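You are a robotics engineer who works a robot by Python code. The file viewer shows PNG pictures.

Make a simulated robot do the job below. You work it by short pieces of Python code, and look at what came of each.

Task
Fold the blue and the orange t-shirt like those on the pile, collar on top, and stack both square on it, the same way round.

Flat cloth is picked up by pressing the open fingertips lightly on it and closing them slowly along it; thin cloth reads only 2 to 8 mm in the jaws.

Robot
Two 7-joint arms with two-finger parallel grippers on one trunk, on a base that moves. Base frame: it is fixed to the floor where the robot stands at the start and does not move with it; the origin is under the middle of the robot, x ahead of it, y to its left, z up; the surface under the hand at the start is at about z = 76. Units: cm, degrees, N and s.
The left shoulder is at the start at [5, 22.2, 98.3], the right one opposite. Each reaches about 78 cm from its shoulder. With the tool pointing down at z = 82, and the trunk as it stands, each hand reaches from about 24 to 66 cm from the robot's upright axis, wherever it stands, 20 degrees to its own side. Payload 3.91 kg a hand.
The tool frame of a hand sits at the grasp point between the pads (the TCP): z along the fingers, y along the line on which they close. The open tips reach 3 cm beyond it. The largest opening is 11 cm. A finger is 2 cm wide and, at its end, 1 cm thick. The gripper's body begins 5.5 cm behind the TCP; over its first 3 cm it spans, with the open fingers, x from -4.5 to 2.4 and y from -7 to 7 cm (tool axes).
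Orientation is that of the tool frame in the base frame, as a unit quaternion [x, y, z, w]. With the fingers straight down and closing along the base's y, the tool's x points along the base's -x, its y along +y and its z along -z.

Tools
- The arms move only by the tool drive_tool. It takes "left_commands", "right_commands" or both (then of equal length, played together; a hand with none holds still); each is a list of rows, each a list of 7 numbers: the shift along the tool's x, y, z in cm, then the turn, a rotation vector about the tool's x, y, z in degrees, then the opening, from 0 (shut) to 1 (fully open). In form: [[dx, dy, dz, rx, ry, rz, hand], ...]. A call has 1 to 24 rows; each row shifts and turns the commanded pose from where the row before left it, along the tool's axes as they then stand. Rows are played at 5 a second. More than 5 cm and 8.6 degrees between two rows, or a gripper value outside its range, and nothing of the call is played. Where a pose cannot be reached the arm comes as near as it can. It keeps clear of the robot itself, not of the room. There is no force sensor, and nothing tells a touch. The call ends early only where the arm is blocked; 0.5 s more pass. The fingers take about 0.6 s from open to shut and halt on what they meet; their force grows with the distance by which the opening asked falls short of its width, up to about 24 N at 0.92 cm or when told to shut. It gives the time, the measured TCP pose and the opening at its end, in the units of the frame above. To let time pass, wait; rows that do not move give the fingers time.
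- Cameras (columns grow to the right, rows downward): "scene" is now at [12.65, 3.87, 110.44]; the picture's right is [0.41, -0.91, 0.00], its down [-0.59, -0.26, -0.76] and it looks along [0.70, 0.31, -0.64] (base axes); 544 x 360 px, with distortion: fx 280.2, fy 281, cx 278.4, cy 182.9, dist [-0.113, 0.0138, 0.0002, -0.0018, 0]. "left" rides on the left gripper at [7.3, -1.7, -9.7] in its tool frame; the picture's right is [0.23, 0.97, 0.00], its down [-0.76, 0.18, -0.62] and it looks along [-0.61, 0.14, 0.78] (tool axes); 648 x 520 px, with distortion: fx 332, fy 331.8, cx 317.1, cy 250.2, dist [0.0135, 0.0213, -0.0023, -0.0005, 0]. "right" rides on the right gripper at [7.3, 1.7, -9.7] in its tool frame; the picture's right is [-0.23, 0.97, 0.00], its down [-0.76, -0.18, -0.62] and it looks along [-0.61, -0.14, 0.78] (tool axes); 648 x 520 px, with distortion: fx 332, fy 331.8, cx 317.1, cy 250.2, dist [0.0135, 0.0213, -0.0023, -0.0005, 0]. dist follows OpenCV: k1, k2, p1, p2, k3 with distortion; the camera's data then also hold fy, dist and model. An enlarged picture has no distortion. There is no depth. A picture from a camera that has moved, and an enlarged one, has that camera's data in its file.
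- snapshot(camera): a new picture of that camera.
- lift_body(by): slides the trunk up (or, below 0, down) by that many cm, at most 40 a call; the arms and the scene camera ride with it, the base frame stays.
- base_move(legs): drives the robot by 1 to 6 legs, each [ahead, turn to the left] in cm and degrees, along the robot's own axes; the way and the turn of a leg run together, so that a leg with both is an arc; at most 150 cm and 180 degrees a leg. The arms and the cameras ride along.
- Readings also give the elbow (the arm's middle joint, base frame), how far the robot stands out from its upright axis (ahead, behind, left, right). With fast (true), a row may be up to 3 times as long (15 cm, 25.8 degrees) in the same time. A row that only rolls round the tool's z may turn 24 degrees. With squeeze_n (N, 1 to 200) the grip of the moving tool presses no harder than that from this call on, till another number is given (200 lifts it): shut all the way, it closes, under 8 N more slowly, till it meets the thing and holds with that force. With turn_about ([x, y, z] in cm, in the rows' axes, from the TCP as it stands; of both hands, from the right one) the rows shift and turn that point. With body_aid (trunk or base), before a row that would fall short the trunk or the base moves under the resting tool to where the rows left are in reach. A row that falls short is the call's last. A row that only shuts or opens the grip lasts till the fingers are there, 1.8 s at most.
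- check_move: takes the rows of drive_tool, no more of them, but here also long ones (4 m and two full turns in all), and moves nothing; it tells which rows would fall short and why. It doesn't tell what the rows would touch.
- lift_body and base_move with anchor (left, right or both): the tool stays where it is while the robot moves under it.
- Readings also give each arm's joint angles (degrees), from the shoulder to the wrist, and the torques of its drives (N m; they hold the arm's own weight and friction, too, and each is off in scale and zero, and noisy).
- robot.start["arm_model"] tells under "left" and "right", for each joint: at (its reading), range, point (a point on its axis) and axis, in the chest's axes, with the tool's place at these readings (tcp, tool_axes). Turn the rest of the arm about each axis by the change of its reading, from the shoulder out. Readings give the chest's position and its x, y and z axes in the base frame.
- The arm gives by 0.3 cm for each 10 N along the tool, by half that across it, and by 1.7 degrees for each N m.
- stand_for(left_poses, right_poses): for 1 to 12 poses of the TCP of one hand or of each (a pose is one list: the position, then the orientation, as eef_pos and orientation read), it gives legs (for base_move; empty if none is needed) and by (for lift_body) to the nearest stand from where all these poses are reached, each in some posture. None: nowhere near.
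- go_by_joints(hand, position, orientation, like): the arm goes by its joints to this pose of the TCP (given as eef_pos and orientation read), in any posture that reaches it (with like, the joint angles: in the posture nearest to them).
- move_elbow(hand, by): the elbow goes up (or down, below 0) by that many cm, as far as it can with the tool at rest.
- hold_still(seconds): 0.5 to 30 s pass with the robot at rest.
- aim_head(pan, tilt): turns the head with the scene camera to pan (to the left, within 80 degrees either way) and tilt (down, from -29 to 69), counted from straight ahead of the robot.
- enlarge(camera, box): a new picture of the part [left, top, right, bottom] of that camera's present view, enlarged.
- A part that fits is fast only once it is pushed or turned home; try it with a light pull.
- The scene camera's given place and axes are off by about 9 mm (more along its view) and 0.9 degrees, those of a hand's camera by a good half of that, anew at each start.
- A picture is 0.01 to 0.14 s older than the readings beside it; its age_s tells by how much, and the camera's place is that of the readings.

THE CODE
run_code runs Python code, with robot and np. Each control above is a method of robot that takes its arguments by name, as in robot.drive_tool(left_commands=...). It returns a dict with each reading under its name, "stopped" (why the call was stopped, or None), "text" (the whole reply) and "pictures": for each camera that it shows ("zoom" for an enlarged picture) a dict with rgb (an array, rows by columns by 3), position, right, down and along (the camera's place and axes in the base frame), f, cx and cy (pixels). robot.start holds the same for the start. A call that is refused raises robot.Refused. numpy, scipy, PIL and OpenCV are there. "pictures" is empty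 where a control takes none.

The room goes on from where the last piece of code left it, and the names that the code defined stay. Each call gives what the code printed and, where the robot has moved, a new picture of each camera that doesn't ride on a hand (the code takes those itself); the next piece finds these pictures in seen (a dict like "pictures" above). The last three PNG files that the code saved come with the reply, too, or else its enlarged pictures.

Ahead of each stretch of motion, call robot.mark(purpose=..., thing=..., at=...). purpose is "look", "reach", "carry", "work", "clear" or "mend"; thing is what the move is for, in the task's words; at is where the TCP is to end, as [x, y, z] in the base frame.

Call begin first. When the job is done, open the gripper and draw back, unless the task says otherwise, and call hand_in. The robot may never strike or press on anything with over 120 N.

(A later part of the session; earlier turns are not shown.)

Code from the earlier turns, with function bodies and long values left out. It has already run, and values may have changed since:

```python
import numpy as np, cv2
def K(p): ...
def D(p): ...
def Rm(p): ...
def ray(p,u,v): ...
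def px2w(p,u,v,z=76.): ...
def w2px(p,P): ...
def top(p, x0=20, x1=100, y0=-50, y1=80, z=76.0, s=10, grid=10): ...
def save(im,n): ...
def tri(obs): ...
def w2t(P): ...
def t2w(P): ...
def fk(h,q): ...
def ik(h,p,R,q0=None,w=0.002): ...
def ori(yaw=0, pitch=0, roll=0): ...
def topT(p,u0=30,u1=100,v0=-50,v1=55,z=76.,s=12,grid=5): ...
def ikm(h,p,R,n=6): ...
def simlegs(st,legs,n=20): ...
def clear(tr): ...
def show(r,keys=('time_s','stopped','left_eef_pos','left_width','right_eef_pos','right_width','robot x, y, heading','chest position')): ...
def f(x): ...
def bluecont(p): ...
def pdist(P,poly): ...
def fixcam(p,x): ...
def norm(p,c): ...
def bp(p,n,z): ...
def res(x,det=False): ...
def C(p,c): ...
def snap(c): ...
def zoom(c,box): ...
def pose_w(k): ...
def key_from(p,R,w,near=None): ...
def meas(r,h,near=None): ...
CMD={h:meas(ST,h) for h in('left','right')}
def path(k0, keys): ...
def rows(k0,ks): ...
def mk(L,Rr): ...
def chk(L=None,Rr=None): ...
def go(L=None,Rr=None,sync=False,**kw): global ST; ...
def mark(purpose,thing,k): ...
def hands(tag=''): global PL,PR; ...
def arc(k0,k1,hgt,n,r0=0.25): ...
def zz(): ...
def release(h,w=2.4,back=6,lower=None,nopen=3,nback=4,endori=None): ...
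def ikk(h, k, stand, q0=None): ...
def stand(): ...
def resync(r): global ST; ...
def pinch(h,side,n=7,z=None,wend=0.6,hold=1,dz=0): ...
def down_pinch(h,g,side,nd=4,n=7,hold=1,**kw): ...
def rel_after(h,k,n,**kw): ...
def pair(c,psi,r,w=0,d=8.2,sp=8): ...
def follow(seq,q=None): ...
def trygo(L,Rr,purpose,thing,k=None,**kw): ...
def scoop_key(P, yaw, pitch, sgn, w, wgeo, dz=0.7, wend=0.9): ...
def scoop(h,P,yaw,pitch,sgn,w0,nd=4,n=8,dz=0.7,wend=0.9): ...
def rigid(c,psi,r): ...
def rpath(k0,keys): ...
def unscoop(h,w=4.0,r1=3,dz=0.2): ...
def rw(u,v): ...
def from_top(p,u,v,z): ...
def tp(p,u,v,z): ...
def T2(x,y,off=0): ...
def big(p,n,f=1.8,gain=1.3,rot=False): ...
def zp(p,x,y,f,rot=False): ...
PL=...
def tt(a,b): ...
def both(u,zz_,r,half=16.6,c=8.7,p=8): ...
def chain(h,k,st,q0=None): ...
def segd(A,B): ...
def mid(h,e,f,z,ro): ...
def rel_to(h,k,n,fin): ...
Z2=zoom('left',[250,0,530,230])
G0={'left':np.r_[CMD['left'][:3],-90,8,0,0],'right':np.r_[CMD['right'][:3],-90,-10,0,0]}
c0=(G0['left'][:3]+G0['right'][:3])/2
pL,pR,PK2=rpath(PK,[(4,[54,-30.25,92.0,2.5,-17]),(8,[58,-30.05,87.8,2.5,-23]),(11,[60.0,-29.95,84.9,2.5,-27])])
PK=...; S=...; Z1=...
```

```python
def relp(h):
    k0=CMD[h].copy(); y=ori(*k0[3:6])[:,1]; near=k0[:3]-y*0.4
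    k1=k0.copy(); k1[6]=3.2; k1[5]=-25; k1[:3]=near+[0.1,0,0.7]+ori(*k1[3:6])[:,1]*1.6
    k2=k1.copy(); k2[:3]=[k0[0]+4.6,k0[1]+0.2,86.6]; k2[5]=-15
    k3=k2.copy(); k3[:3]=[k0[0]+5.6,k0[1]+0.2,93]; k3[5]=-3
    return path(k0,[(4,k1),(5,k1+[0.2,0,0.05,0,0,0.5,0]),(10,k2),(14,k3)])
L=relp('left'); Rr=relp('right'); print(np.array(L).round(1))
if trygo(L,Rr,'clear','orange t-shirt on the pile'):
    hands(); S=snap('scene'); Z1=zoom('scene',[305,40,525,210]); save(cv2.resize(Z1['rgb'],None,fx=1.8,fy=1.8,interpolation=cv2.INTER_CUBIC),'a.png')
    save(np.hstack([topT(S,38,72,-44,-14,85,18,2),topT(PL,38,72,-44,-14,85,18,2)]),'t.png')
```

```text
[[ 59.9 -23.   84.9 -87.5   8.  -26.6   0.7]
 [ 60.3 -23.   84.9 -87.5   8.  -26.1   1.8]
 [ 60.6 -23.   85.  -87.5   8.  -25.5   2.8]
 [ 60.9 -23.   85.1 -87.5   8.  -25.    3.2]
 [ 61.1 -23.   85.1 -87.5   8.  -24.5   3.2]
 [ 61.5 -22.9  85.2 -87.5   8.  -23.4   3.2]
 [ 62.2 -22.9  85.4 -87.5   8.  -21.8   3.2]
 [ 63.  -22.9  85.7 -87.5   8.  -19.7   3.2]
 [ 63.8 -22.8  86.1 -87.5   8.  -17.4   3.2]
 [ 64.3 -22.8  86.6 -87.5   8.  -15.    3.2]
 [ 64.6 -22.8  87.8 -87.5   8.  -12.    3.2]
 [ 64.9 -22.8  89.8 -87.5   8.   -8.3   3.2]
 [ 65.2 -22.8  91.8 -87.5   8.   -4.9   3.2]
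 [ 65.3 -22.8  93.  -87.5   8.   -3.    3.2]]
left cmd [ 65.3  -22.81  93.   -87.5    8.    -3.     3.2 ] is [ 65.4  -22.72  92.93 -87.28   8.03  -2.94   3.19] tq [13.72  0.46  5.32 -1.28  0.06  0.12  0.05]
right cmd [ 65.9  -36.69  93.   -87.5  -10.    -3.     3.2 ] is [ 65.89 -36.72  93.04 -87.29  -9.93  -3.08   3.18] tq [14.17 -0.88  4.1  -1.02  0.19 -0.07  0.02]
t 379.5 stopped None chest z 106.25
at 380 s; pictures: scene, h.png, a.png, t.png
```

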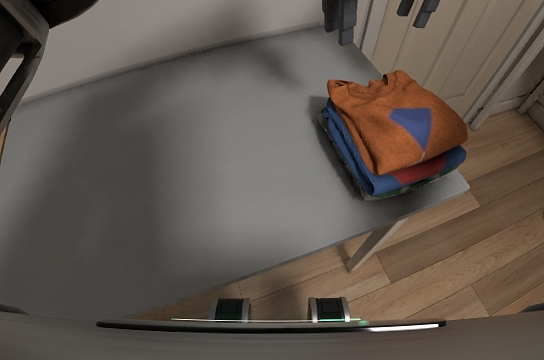

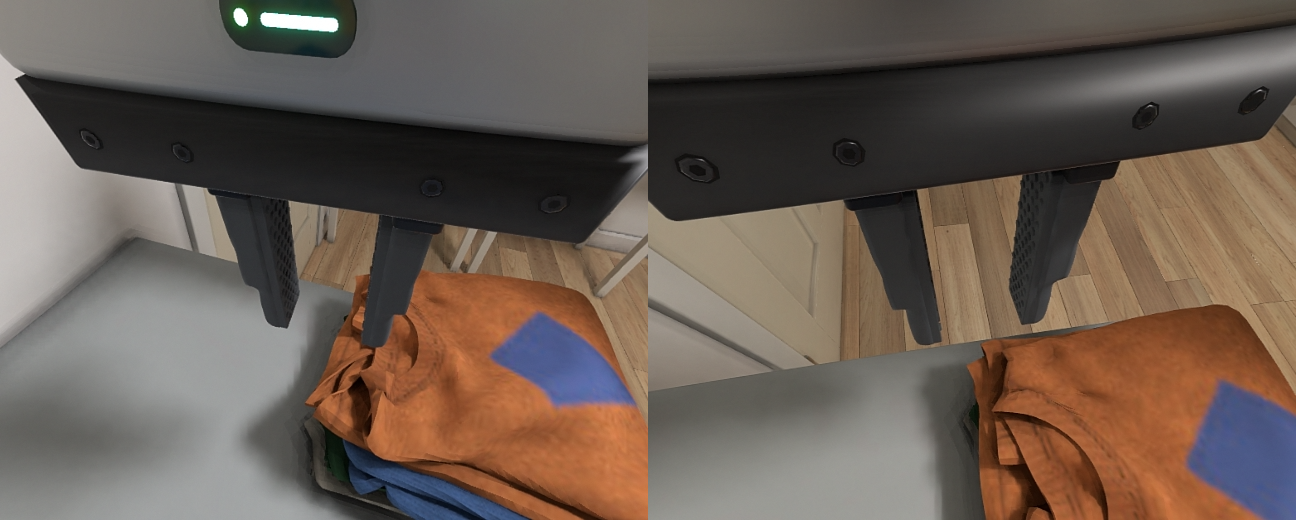

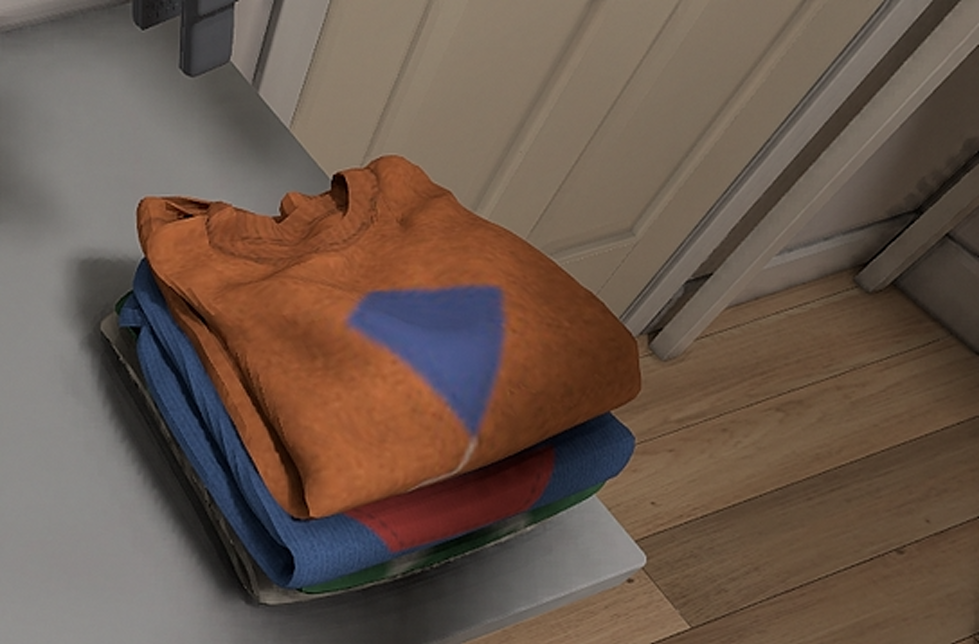

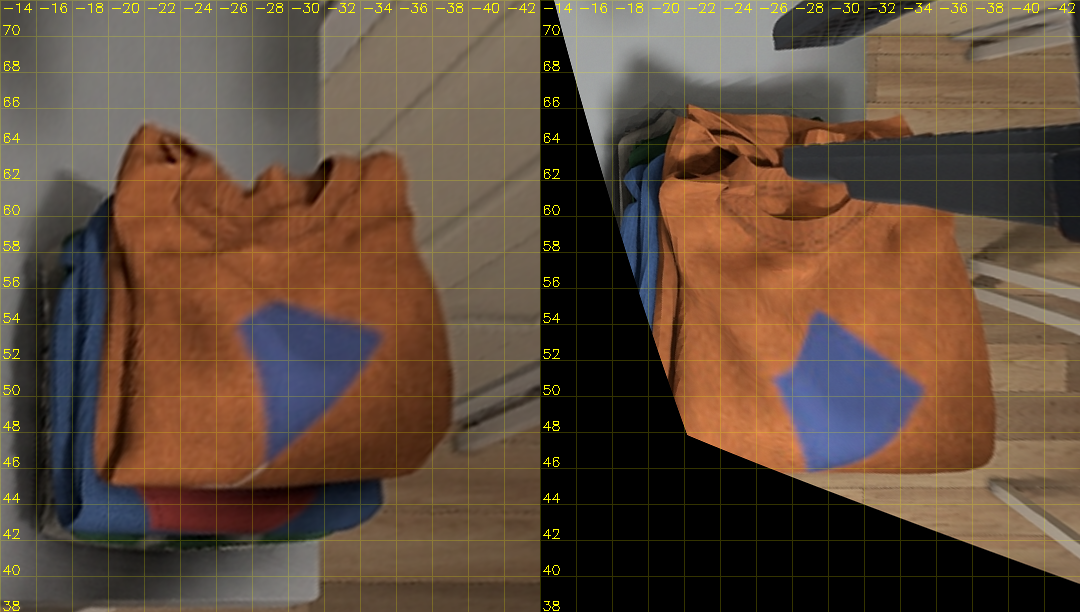

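```python
Z1=zoom('scene',[305,55,485,205]); Z2=zoom('left',[0,0,380,300]); Z3=zoom('right',[0,0,360,280])
save(cv2.resize(Z1['rgb'],None,fx=1.8,fy=1.8,interpolation=cv2.INTER_CUBIC),'a.png')
save(cv2.resize(np.ascontiguousarray(Z2['rgb'][::-1,::-1]),None,fx=1.5,fy=1.5,interpolation=cv2.INTER_CUBIC),'b.png')
save(cv2.resize(np.ascontiguousarray(Z3['rgb'][::-1,::-1]),None,fx=1.5,fy=1.5,interpolation=cv2.INTER_CUBIC),'c.png')
```

```text
at 380 s; pictures: a.png, b.png, c.png
```

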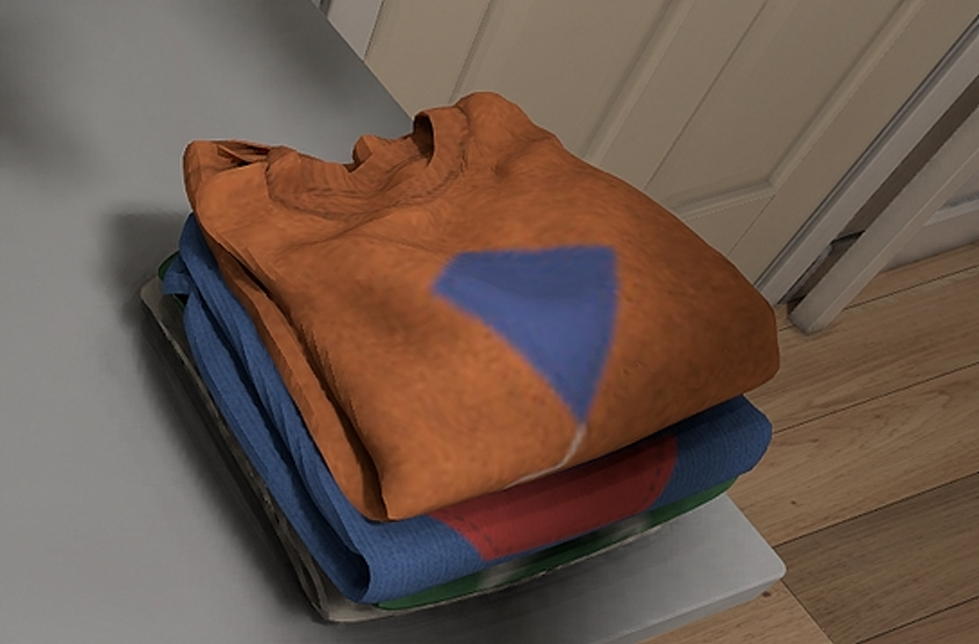

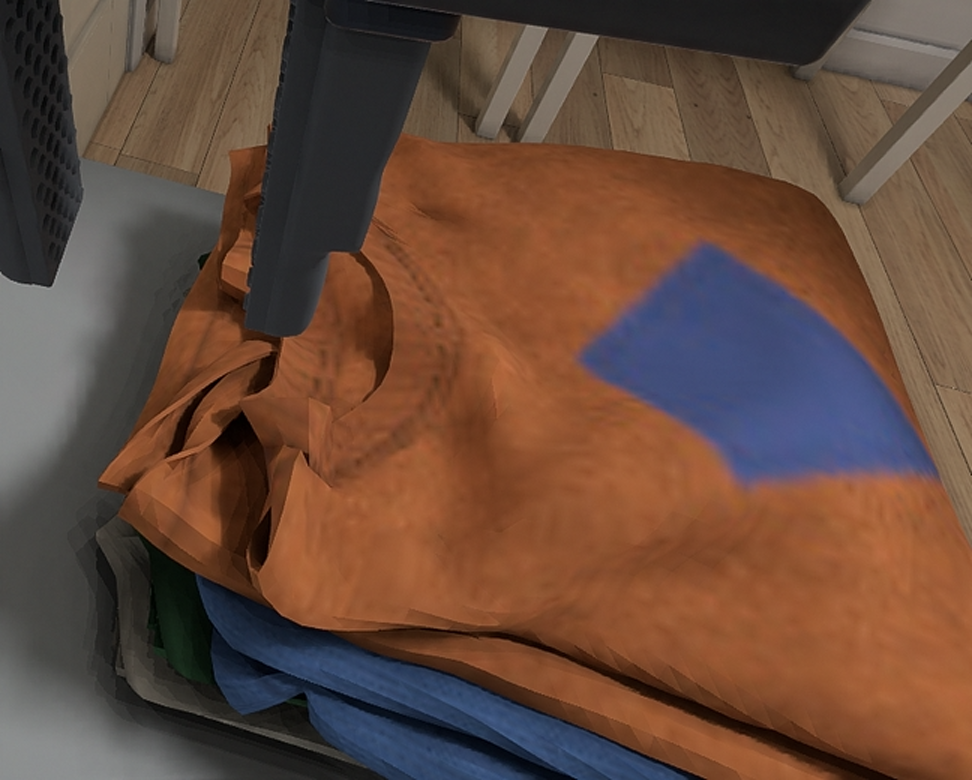

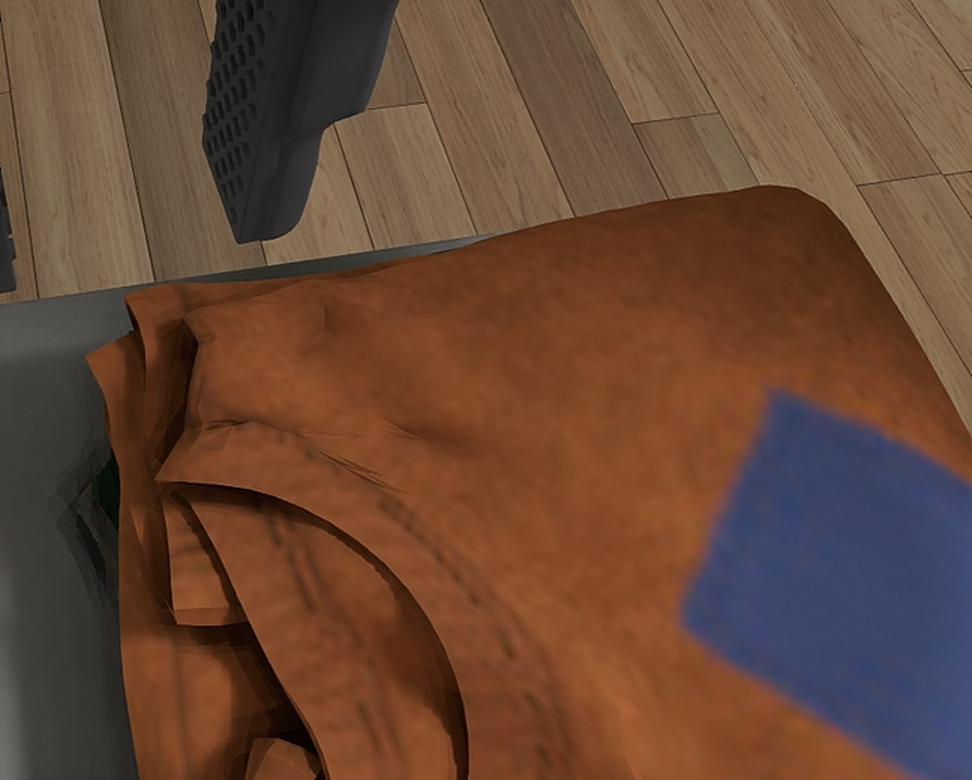

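```python
A=lambda x,y: zp(Z1,x,y,1.8); B=lambda x,y: zp(Z2,x,y,1.5,True); Cc=lambda x,y: zp(Z3,x,y,1.5,True)
for n,o in [('kite top',[A(458,254),B(582,358),Cc(682,618)]),('kite right',[A(612,248),B(703,243),Cc(776,390)]),('kite left',[A(435,290),B(745,487)]),
            ('hem left',[A(192,143),B(120,517)]),('neck tip R',[A(420,112),Cc(158,480)]),('neck tip L',[A(280,147),B(243,402)]),('shoulder L',[A(203,180),B(252,572)]),
            ('hem R',[B(231,152),Cc(88,355)]),('flapR',[B(222,290),Cc(176,624),A(362,137)]),('blue corner',[A(162,290),B(243,713)]),('grey corner',[A(142,292),B(135,695)])]:
    X,e=tri(o); print(n,w2t(X).round(1),e)
for z in (82.5,83,84,85): print(z,'fold L',w2t(px2w(*A(385,520),z)).round(1),'fold R',w2t(px2w(*A(778,365),z+1)).round(1),w2t(px2w(*Cc(820,200),z+1)).round(1),w2t(px2w(*B(815,195),z+1)).round(1))
```

```text
kite top [ 54.9 -29.1  85.4] [0.1, 0.18, 0.11]
kite right [ 51.9 -32.9  87.1] [0.09, 0.06, 0.12]
kite left [ 52.3 -25.5  87.2] [0.02, 0.02]
hem left [ 65.4 -22.1  84.5] [0.29, 0.29]
neck tip R [ 64.9 -33.8  83.4] [0.2, 0.2]
neck tip L [ 63.3 -25.5  85. ] [0.09, 0.09]
shoulder L [ 62.3 -21.3  85.3] [0.05, 0.05]
hem R [ 65.9 -37.   82.1] [0.09, 0.09]
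flapR [ 64.9 -30.8  82.6] [0.36, 0.21, 0.41]
blue corner [ 61.5 -19.9  80.2] [0.06, 0.06]
grey corner [ 64.2 -20.3  77.2] [0.07, 0.07]
82.5 fold L [ 46.2 -21.6  82.5] fold R [ 46.7 -39.1  83.5] [ 44.5 -37.8  83.5] [ 45.  -40.8  83.5]
83 fold L [ 46.  -21.3  83. ] fold R [ 46.5 -38.5  84. ] [ 45.1 -37.6  84. ] [ 45.4 -40.2  84. ]
84 fold L [ 45.6 -20.7  84. ] fold R [ 46.  -37.4  85. ] [ 46.1 -37.4  85. ] [ 46.3 -38.9  85. ]
85 fold L [ 45.1 -20.1  85. ] fold R [ 45.5 -36.2  86. ] [ 47.2 -37.1  86. ] [ 47.1 -37.7  86. ]
at 380 s; pictures: none, as the robot has not moved
```

```python
L=path(CMD['left'],[(4,[63,-17,98,-85,5,0,6.5]),(9,[55,-8,102,-80,0,0,11])])
Rr=path(CMD['right'],[(4,[62.5,-38.5,98.5,-88,-7,0,6.5]),(9,[52,-41,104,-90,-3,0,11])])
if trygo(L,Rr,'clear','finished pile'):
    robot.hold_still(seconds=2)
    hands(); S2=snap('scene'); Z4=zoom('scene',[305,55,485,205]); save(cv2.resize(Z4['rgb'],None,fx=1.8,fy=1.8,interpolation=cv2.INTER_CUBIC),'a.png')
    save(np.hstack([topT(S2,38,72,-44,-14,84,18,2),topT(PL,38,72,-44,-14,84,18,2)]),'t.png')
    print(np.abs(Z4['rgb'].astype(float)-Z1['rgb']).mean())
```

```text
left cmd [ 55.  -8. 102. -80.  -0.   0.  11.] is [ 55.    -7.79 101.99 -79.84   0.05   0.32  10.96] tq [10.25  0.4   5.95 -3.16  0.07 -0.07  0.01]
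right cmd [ 52. -41. 104. -90.  -3.   0.  11.] is [ 51.89 -40.82 103.97 -89.79  -2.85  -0.02  10.96] tq [10.88 -3.39  4.52 -1.7   0.06  0.03  0.04]
t 381.8 stopped None chest z 106.24
9.799322557235184
at 384 s; pictures: scene, h.png, a.png, t.png
```

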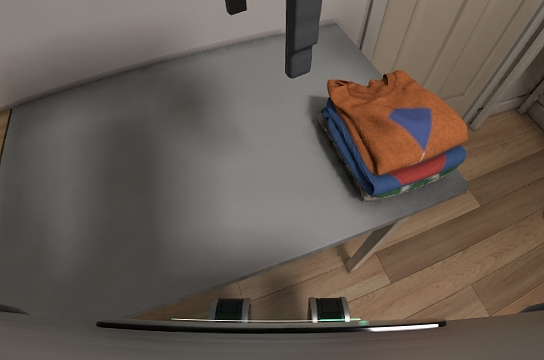

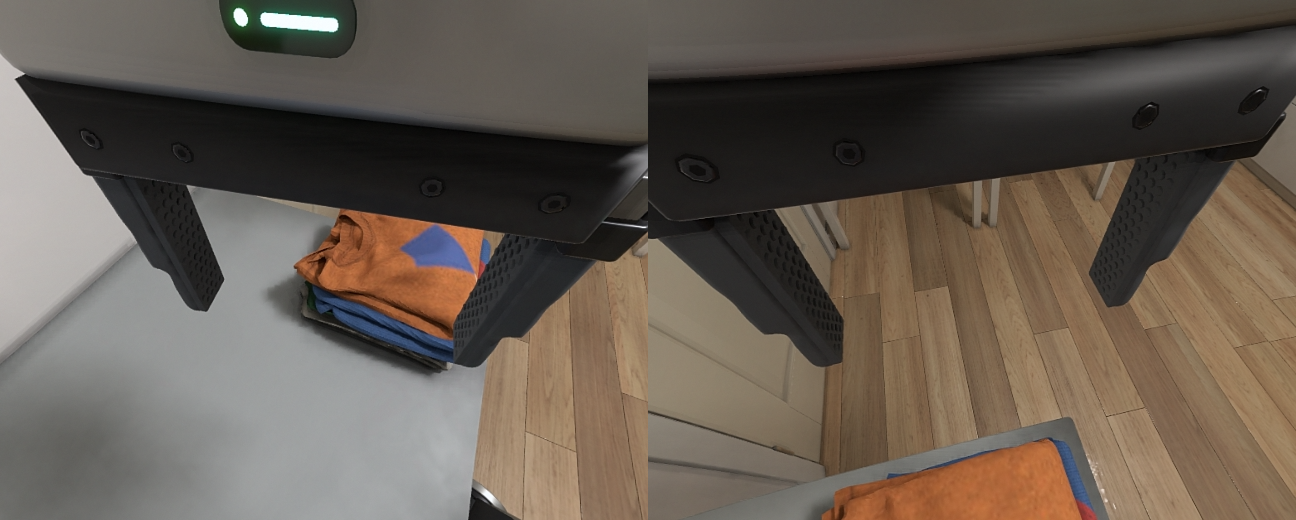

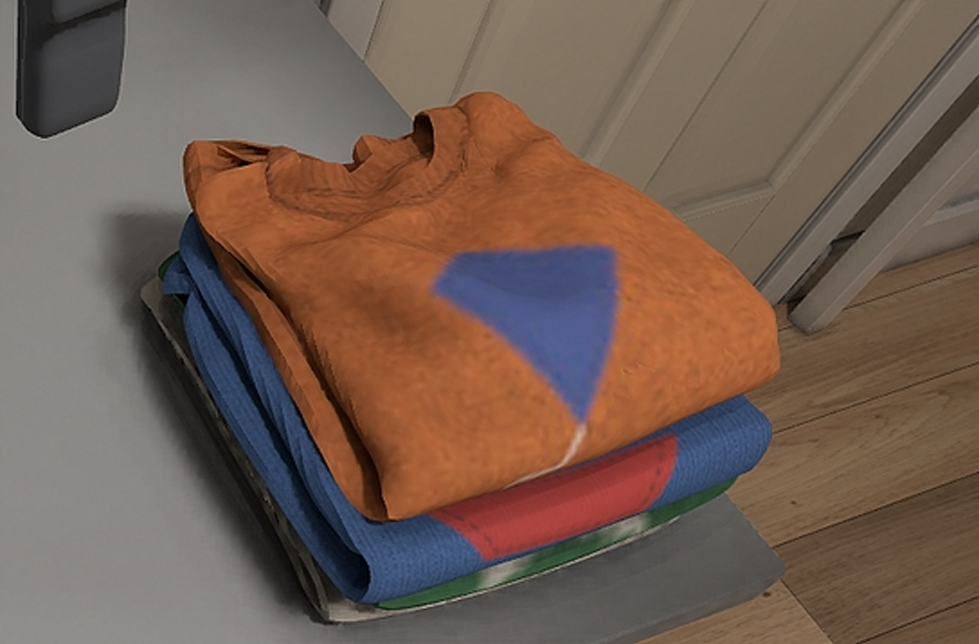

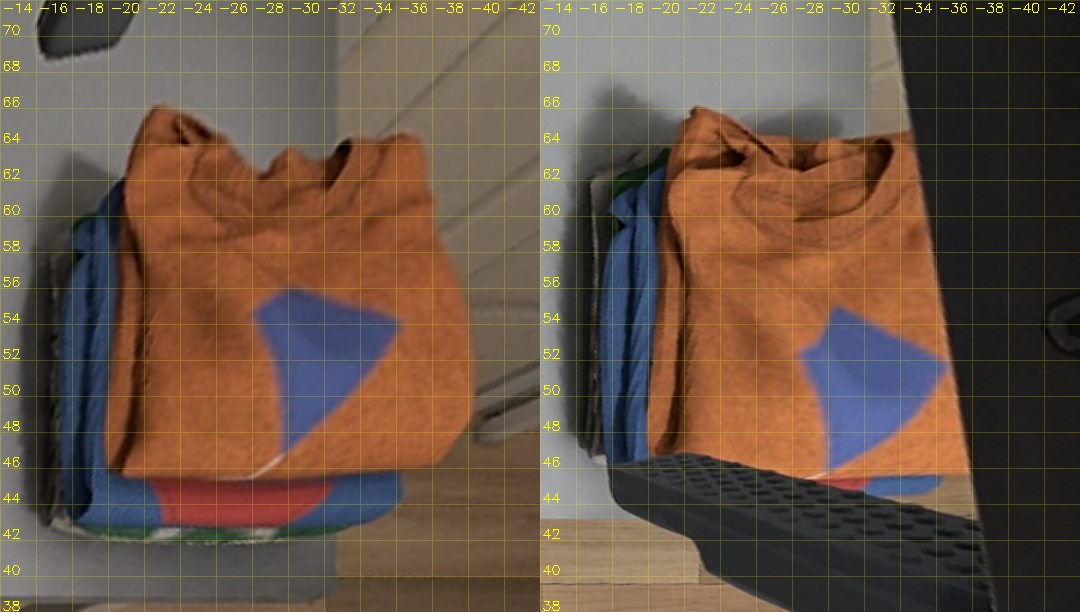

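Request:
hand_in()

```text
Handed in.
```

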